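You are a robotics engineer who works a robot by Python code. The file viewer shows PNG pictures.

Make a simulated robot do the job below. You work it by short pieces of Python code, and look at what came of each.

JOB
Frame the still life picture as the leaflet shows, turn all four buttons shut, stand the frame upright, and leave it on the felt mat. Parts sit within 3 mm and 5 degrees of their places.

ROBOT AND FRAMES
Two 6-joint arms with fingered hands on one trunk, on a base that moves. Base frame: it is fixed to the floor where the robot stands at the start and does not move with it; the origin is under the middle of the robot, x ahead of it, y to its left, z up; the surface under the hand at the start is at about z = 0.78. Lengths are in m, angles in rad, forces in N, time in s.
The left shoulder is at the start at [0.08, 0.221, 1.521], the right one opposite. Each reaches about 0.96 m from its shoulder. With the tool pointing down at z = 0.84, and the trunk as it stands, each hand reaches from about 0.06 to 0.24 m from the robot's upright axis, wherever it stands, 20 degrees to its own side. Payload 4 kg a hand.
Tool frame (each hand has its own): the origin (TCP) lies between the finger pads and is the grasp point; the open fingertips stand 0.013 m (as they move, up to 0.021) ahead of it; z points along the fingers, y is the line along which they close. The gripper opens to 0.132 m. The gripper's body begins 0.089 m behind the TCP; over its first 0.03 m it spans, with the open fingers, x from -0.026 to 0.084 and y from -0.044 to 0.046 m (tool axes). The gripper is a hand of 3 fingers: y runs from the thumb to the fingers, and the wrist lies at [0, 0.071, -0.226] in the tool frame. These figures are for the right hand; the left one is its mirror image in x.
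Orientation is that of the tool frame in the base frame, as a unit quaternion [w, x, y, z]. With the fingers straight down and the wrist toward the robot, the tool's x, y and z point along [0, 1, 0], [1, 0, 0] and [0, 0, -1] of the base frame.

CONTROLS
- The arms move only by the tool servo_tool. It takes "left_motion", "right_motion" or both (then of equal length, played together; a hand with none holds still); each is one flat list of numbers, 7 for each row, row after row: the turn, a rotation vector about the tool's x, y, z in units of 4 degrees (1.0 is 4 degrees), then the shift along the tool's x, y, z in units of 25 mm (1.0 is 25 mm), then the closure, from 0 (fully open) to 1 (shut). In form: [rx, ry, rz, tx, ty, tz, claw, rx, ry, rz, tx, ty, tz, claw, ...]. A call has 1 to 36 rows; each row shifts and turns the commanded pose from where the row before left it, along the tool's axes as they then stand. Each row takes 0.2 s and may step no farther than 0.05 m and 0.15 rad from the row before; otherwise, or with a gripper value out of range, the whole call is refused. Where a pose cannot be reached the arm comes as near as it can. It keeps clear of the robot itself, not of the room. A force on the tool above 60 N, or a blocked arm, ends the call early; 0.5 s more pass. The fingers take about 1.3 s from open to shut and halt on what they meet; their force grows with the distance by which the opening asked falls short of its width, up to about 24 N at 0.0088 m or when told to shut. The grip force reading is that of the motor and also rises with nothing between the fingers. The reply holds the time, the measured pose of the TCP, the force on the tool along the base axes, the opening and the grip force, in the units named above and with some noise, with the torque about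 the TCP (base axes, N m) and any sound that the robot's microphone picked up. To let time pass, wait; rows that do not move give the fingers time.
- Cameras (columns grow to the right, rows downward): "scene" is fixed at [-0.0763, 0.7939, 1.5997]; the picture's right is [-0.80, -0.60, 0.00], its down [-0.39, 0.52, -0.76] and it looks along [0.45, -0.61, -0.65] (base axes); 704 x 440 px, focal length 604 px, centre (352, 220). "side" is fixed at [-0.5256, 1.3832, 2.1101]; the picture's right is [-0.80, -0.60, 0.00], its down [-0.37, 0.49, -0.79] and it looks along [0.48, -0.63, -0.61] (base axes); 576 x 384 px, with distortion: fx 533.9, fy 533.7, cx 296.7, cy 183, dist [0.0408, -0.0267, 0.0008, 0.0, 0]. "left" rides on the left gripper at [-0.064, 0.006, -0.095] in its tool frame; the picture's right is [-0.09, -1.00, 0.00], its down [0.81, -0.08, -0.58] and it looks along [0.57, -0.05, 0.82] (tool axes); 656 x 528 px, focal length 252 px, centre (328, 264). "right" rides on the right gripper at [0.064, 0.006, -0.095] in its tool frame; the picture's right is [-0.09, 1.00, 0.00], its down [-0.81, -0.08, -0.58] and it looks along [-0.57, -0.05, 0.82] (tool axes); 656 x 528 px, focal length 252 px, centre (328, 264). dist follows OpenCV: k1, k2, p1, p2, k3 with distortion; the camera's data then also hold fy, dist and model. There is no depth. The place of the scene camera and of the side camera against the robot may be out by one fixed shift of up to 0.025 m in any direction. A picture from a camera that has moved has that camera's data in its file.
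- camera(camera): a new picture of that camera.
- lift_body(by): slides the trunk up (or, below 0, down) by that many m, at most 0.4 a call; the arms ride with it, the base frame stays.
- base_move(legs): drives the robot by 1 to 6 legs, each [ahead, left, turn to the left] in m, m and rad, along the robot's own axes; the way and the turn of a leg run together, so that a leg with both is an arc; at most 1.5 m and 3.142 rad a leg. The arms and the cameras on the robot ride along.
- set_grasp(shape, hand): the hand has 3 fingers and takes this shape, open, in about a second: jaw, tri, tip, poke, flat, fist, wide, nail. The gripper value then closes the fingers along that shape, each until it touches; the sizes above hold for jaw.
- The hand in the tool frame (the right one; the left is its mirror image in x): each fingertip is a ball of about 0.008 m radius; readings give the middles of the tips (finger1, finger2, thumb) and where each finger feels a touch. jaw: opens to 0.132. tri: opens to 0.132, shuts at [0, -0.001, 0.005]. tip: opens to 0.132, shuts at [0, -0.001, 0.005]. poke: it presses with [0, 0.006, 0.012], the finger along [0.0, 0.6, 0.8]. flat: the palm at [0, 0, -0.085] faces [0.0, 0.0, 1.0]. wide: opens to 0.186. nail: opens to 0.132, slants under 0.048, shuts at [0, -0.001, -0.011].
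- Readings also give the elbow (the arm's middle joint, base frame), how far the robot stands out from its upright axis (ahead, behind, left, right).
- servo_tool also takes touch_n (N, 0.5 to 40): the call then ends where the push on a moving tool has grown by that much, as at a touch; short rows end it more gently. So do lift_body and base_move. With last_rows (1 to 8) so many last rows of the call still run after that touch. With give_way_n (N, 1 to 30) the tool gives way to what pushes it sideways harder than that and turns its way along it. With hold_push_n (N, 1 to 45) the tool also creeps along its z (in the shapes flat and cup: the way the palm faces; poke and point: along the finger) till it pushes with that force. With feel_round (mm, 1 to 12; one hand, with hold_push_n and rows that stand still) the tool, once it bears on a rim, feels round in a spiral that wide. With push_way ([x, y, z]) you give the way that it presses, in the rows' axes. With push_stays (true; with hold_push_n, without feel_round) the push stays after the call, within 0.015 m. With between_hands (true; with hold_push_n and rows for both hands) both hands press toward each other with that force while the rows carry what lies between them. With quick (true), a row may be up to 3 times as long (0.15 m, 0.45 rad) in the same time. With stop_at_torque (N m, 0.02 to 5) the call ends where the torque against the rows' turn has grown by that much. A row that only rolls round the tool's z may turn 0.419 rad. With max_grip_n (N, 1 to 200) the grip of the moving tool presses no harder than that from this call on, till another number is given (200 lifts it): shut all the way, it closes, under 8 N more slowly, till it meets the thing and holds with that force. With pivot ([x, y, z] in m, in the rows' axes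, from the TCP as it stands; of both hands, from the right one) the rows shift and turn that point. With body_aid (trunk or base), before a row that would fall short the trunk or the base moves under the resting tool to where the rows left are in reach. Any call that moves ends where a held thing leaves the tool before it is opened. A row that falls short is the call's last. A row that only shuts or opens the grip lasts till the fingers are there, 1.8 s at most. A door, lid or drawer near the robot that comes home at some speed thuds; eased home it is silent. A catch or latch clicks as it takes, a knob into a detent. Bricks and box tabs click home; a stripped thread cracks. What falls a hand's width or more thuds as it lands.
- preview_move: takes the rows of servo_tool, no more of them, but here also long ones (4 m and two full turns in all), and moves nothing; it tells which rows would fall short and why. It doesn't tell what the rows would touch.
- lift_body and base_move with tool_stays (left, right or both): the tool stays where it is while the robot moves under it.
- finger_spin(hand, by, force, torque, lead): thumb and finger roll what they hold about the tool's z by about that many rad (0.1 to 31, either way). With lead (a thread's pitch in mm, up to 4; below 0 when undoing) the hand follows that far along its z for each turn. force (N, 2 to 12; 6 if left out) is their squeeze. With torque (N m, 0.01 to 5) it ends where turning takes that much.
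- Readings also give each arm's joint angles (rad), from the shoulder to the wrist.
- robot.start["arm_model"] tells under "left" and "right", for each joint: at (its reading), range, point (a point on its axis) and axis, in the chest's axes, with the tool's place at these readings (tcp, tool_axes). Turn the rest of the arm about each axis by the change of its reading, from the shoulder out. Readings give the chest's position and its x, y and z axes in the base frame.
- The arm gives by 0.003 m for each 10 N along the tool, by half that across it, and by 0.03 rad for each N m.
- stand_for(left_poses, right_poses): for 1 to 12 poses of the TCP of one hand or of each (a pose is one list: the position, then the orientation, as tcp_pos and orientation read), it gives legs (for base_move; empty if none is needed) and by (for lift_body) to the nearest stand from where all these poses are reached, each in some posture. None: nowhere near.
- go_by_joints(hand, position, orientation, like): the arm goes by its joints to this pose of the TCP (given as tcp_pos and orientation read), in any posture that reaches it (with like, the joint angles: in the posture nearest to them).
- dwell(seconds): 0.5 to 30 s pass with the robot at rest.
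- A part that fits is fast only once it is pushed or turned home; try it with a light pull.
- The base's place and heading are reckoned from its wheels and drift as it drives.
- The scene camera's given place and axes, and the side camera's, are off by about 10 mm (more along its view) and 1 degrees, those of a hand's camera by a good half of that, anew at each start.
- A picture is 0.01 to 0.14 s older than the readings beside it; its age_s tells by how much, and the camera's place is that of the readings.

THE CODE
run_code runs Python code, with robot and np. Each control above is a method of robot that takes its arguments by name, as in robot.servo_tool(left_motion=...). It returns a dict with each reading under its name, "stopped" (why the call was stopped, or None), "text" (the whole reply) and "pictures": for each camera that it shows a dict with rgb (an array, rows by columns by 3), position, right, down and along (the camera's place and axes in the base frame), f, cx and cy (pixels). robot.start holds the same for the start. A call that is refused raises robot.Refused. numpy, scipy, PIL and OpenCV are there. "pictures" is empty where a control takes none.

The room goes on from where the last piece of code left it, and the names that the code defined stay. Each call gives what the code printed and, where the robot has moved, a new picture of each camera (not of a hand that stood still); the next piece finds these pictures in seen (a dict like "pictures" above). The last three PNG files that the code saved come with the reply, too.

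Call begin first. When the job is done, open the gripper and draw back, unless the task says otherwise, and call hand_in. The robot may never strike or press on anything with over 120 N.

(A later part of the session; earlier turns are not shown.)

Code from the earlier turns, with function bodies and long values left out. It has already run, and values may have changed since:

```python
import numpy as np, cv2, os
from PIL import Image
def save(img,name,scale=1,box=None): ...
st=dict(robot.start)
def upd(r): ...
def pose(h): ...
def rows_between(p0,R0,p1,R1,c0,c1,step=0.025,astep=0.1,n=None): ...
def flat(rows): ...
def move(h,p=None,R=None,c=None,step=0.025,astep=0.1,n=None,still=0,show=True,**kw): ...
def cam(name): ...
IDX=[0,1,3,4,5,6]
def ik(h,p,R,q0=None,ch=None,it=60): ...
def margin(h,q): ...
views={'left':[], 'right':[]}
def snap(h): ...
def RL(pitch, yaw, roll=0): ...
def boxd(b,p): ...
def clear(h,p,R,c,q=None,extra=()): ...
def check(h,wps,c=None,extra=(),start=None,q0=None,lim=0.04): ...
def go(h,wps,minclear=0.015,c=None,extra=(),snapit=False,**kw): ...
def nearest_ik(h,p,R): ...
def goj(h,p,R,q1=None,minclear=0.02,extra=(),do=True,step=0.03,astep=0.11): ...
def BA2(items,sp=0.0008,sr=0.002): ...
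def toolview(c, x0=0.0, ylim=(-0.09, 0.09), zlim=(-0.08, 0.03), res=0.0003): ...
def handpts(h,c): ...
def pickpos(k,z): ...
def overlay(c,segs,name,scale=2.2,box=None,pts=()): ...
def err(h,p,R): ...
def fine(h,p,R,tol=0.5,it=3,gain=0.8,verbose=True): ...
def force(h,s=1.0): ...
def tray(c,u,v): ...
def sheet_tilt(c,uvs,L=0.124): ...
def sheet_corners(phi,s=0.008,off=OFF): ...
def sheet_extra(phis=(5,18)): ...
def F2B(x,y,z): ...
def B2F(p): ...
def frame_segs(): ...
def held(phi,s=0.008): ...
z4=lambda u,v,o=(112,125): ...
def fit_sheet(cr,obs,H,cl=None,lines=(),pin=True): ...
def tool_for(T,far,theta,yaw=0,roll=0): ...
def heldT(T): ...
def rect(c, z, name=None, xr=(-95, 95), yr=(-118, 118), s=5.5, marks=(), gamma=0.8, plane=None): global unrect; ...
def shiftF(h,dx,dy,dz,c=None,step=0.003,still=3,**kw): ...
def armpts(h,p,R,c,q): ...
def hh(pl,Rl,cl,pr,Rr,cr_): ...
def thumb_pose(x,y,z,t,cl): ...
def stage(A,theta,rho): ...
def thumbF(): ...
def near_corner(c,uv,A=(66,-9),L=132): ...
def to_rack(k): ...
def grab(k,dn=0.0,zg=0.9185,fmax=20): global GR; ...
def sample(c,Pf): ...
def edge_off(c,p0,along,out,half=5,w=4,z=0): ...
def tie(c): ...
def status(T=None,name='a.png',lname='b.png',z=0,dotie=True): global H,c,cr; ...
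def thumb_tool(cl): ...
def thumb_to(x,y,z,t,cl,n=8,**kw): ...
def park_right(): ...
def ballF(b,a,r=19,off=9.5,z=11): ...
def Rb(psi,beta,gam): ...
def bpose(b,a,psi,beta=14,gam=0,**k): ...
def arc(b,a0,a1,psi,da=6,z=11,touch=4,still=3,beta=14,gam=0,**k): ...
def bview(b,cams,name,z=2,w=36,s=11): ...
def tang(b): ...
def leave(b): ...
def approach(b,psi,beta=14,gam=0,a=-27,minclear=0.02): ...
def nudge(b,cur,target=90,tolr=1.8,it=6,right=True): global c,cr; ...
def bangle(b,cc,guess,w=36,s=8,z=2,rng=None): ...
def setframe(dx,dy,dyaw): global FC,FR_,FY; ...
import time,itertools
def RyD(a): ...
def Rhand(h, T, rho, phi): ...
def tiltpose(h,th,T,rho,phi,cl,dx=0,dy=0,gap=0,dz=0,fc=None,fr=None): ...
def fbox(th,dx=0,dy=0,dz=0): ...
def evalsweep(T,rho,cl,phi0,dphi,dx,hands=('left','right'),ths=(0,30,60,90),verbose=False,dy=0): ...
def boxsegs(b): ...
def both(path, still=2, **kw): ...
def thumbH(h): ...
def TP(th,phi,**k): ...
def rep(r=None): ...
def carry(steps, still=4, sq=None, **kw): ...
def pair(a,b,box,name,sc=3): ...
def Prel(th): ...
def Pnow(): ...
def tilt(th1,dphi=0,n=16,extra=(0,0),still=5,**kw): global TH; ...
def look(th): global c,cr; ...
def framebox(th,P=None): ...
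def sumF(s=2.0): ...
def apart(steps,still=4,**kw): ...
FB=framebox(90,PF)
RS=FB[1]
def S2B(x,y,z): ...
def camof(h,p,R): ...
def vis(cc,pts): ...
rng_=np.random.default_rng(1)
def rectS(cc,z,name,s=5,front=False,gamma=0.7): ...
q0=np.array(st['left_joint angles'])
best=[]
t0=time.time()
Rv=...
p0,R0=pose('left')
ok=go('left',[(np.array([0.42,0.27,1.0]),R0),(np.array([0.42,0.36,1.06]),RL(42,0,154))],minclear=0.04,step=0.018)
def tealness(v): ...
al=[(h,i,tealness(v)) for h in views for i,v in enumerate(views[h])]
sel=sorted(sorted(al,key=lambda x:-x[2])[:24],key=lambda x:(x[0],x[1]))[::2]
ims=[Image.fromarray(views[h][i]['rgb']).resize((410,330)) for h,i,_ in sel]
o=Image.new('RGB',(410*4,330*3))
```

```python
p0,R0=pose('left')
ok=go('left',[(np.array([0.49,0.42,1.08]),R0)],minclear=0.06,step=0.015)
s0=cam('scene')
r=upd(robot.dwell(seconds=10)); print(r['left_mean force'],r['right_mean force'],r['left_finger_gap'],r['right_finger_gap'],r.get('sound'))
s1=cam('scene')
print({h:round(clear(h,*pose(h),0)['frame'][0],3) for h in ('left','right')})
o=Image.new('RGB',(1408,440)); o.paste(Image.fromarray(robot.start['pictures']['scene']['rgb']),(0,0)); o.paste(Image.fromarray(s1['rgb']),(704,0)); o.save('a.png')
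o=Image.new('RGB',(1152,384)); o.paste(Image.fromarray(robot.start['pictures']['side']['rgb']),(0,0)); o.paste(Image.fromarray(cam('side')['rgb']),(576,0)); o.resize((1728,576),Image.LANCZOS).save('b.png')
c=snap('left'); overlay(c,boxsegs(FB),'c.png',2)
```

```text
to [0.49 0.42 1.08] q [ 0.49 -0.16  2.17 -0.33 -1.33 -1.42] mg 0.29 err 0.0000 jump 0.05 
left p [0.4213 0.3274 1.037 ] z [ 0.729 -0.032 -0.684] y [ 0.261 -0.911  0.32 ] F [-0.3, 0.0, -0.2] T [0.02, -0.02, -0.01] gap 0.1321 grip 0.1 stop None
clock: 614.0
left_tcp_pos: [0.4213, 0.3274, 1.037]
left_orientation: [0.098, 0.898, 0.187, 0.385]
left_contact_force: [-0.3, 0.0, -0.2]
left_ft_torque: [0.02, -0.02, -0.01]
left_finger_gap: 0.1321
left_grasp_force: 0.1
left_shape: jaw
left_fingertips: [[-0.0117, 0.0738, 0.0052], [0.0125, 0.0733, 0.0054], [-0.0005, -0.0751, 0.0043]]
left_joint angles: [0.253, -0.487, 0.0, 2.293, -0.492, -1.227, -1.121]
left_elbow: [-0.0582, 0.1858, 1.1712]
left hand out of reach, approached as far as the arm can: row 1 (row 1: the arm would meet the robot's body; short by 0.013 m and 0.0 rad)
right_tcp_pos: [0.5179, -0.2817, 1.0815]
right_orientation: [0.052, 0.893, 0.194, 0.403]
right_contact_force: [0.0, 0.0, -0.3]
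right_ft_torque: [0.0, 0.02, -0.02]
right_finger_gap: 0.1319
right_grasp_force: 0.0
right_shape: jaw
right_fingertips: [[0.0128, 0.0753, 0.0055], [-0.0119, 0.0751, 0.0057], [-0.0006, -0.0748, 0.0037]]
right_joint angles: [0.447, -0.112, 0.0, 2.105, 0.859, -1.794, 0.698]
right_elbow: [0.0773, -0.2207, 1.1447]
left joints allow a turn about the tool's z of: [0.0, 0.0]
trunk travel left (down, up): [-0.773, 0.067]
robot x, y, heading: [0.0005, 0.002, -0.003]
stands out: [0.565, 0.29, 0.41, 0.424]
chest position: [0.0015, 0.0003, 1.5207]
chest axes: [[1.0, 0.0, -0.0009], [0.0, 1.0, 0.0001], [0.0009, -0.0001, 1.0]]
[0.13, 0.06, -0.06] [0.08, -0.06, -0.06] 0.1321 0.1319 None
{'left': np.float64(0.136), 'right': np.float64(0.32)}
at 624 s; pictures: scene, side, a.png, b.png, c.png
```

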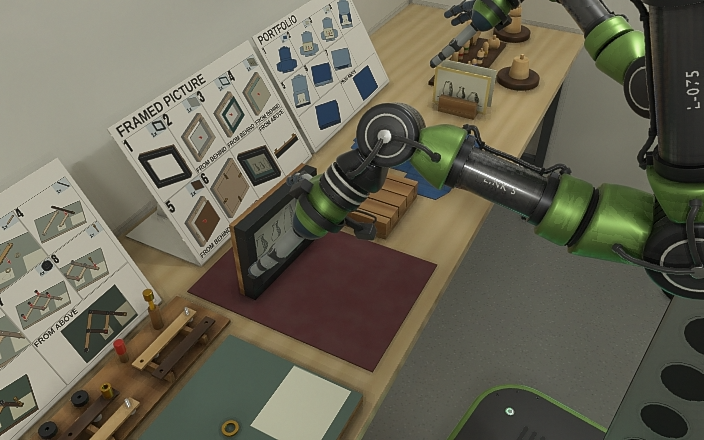

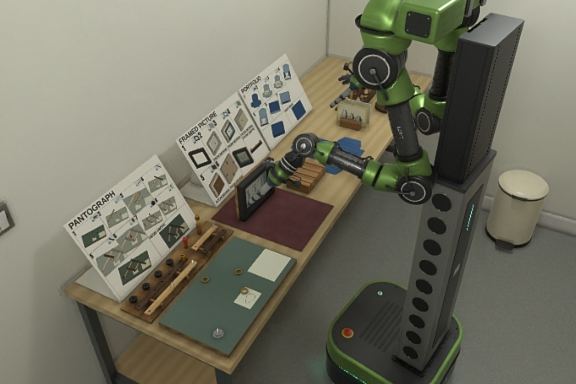

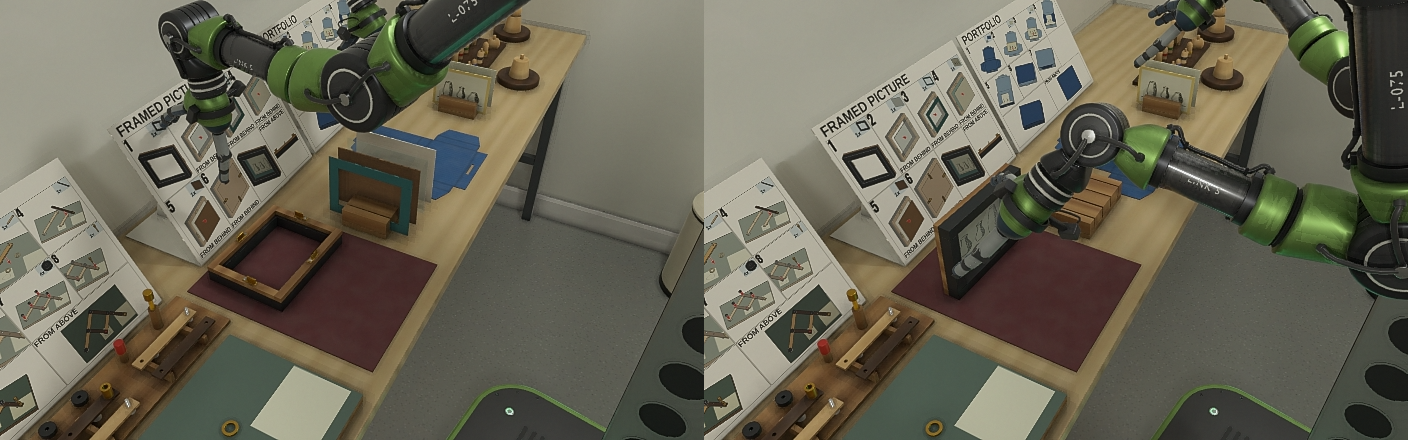

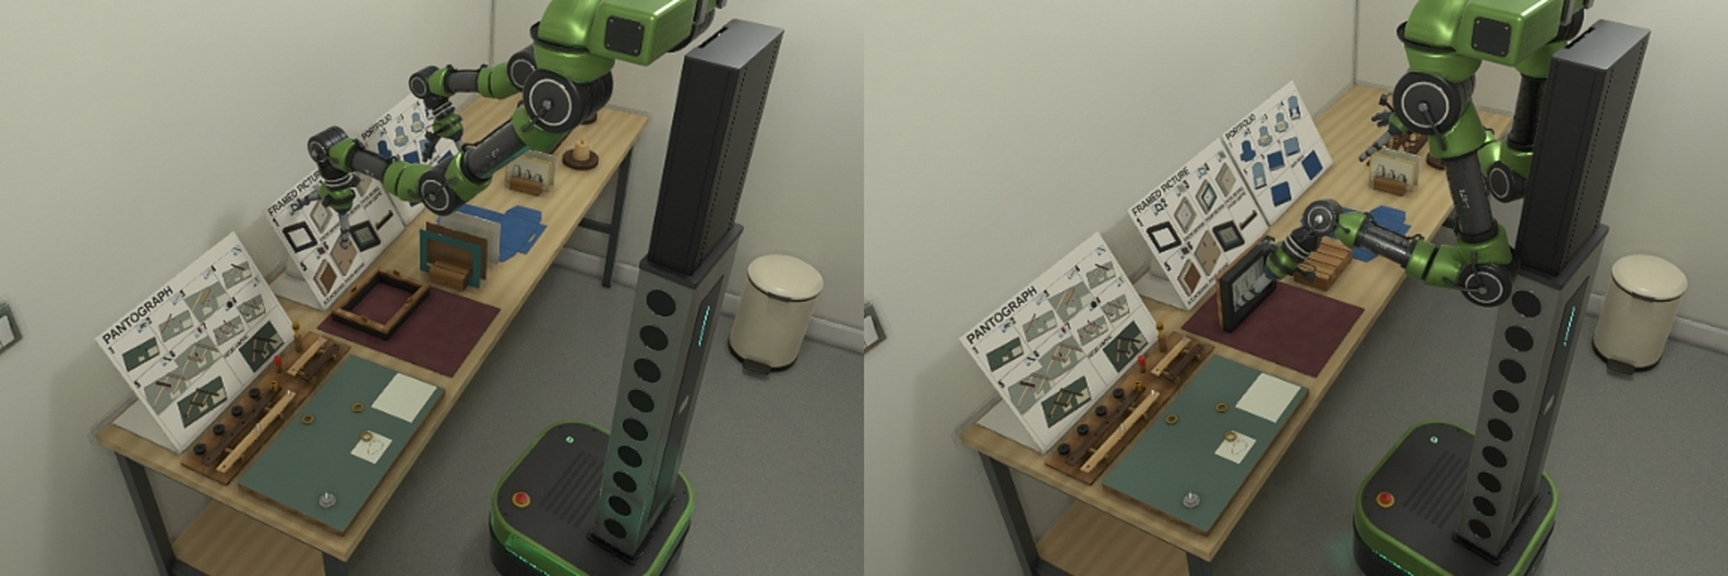

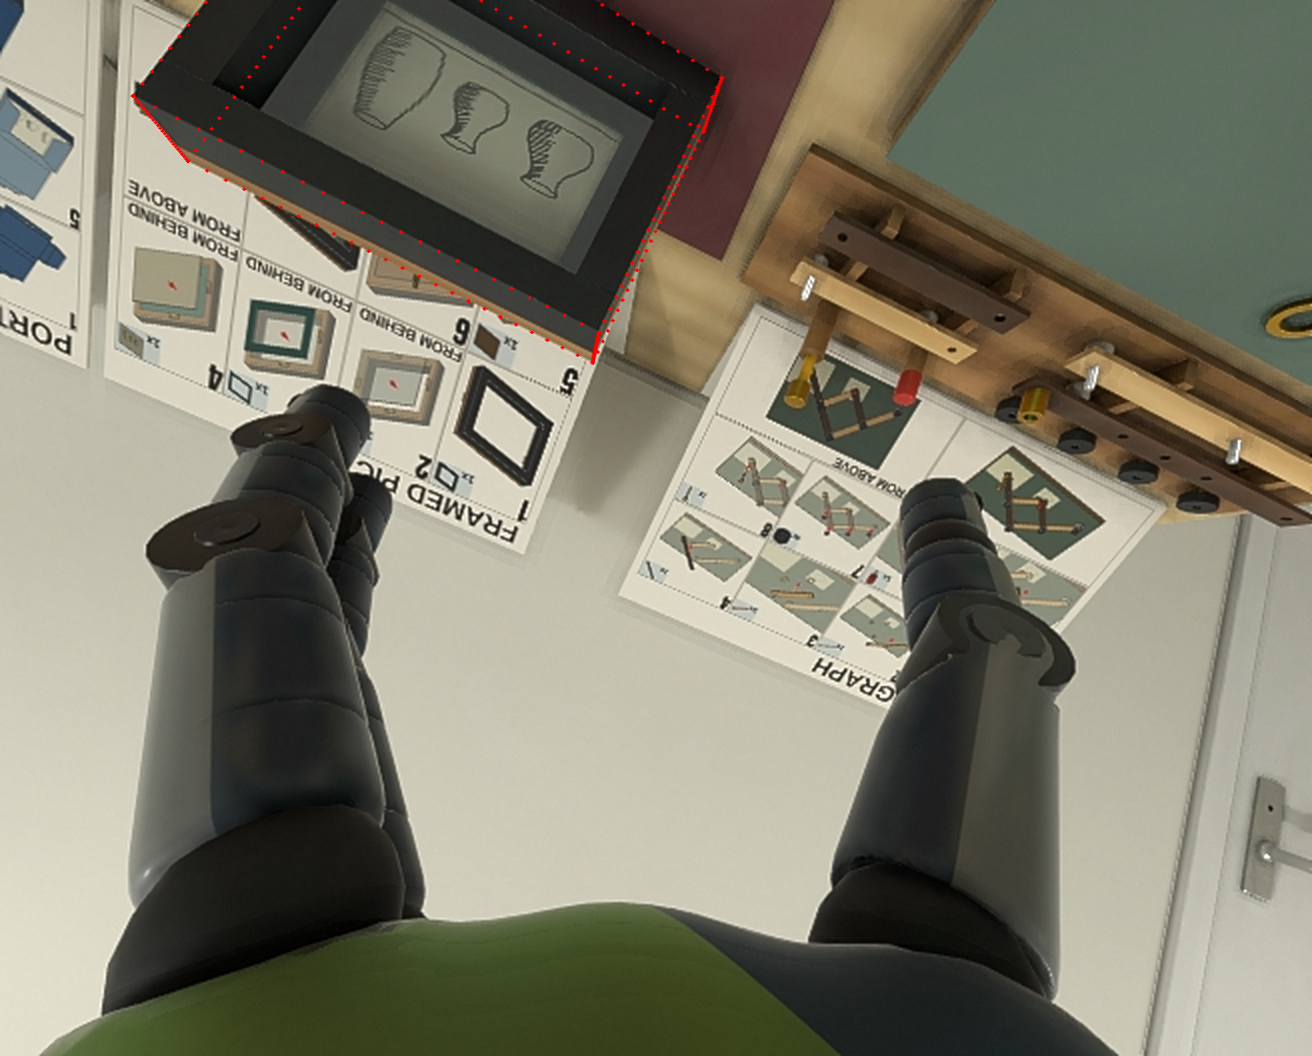

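```python
p0,R0=pose('left')
w=[(np.array([0.475,0.325,1.06]),R0),(np.array([0.52,0.42,1.09]),R0)]
rows=rows_between(p0,R0,*w[0],0,0,step=0.015)+rows_between(*w[0],*w[1],0,0,step=0.015)
pv_=robot.preview_move(left_motion=flat(rows)); print(pv_['text'][:500])
ok=go('left',w,minclear=0.06,step=0.015)
r=upd(robot.dwell(seconds=3)); print(ok,st['left_elbow'],r['left_mean force'],{h:round(clear(h,*pose(h),0)['frame'][0],3) for h in ('left','right')})
save(cam('scene')['rgb'],'a.png',2)
```

```text
every row is in reach
left fingertips at the last pose, as now bent (base frame): [[0.534, 0.347, 1.103], [0.549, 0.357, 1.118], [0.502, 0.488, 1.064]]
to [0.475 0.325 1.06 ] q [ 0.18 -0.31  2.23 -0.51 -1.37 -1.12] mg 0.30 err 0.0000 jump 0.07 
to [0.52 0.42 1.09] q [ 0.44 -0.08  2.12 -0.35 -1.38 -1.39] mg 0.34 err 0.0000 jump 0.05 
left p [0.4734 0.324  1.0605] z [ 0.729 -0.032 -0.684] y [ 0.261 -0.911  0.32 ] F [-0.3, 0.1, -0.3] T [0.01, -0.01, 0.01] gap 0.1321 grip 0.1 stop None
left p [0.5201 0.4223 1.0909] z [ 0.729 -0.032 -0.684] y [ 0.261 -0.911  0.32 ] F [1.1, 0.1, -0.1] T [0.0, -0.03, -0.01] gap 0.1321 grip 0.1 stop None
True [0.082, 0.2215, 1.1418] [0.15, 0.02, -0.01] {'left': np.float64(0.156), 'right': np.float64(0.319)}
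at 630 s; pictures: scene, left, side, a.png
```

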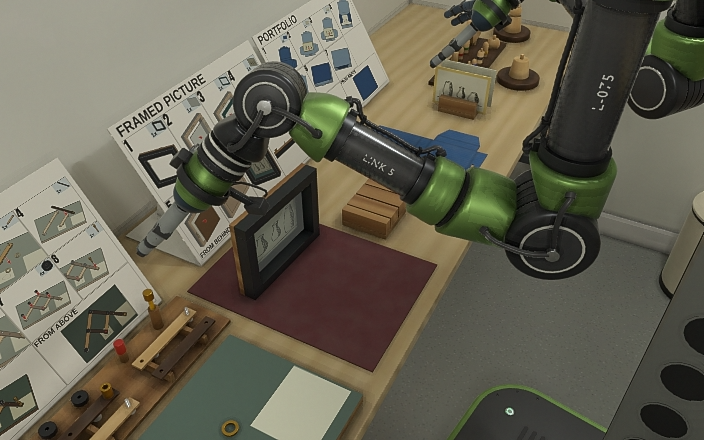

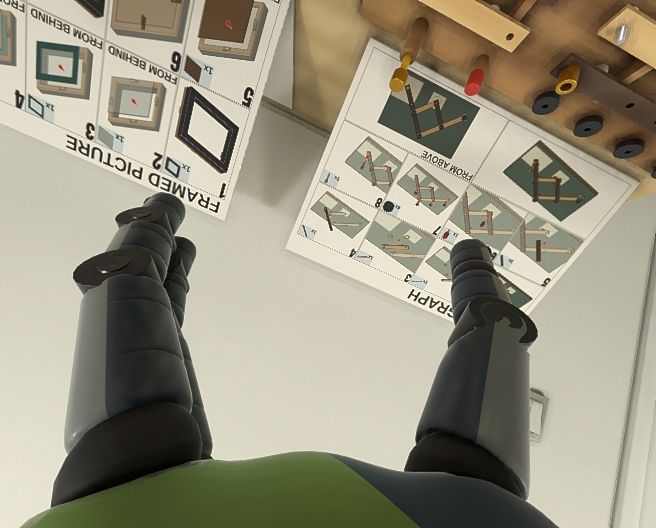

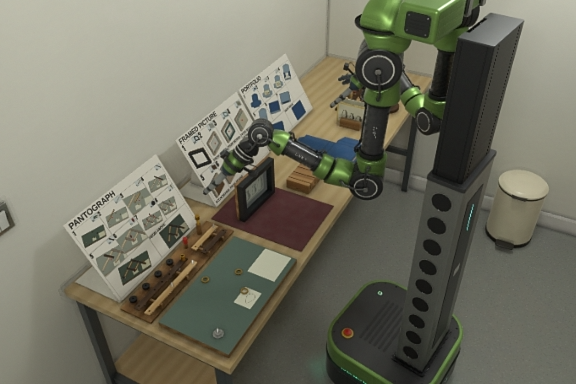

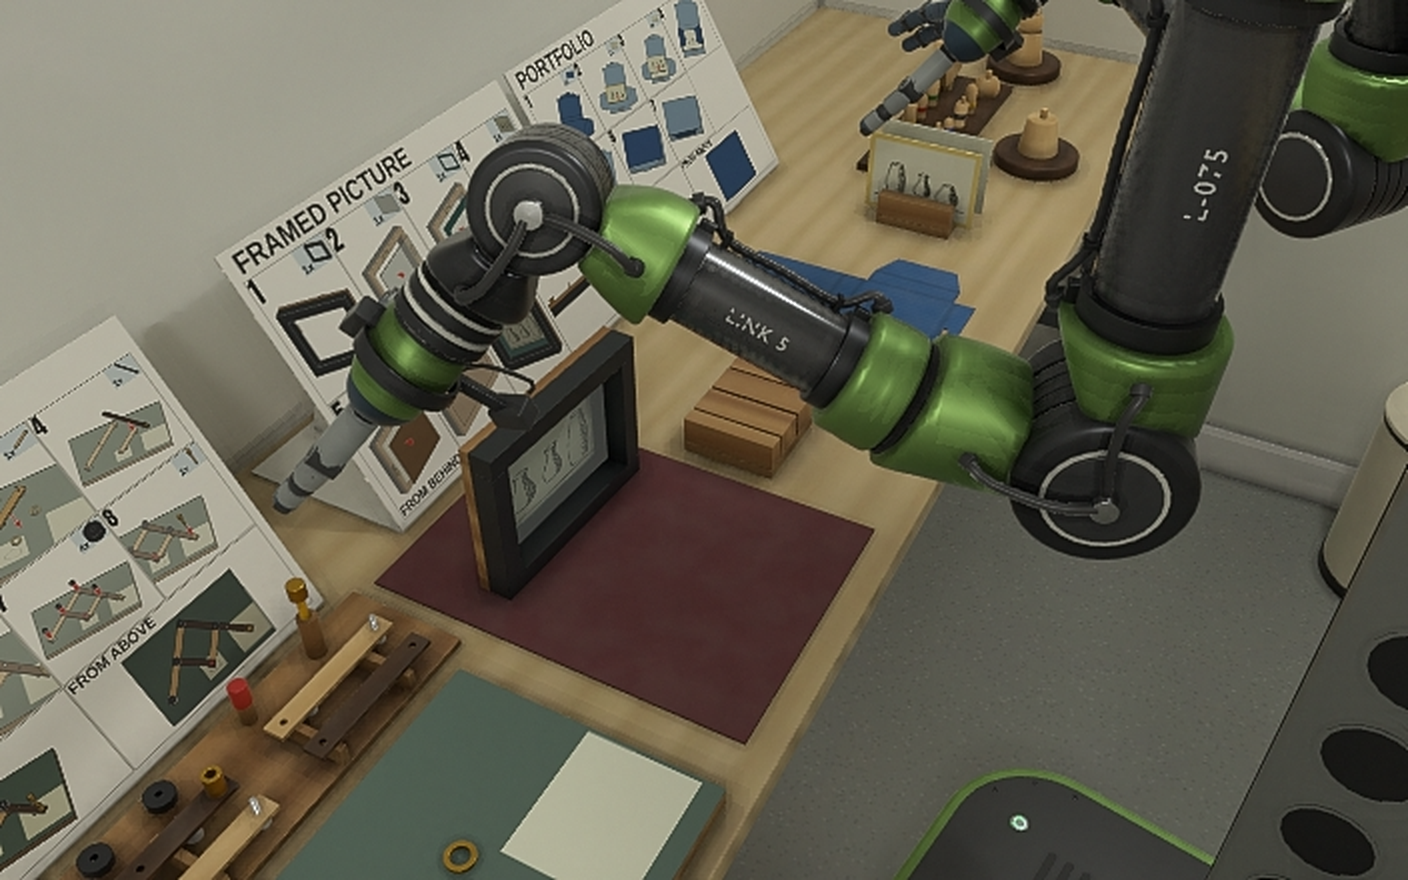

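Request:
hand_in()

```text
Handed in.
```

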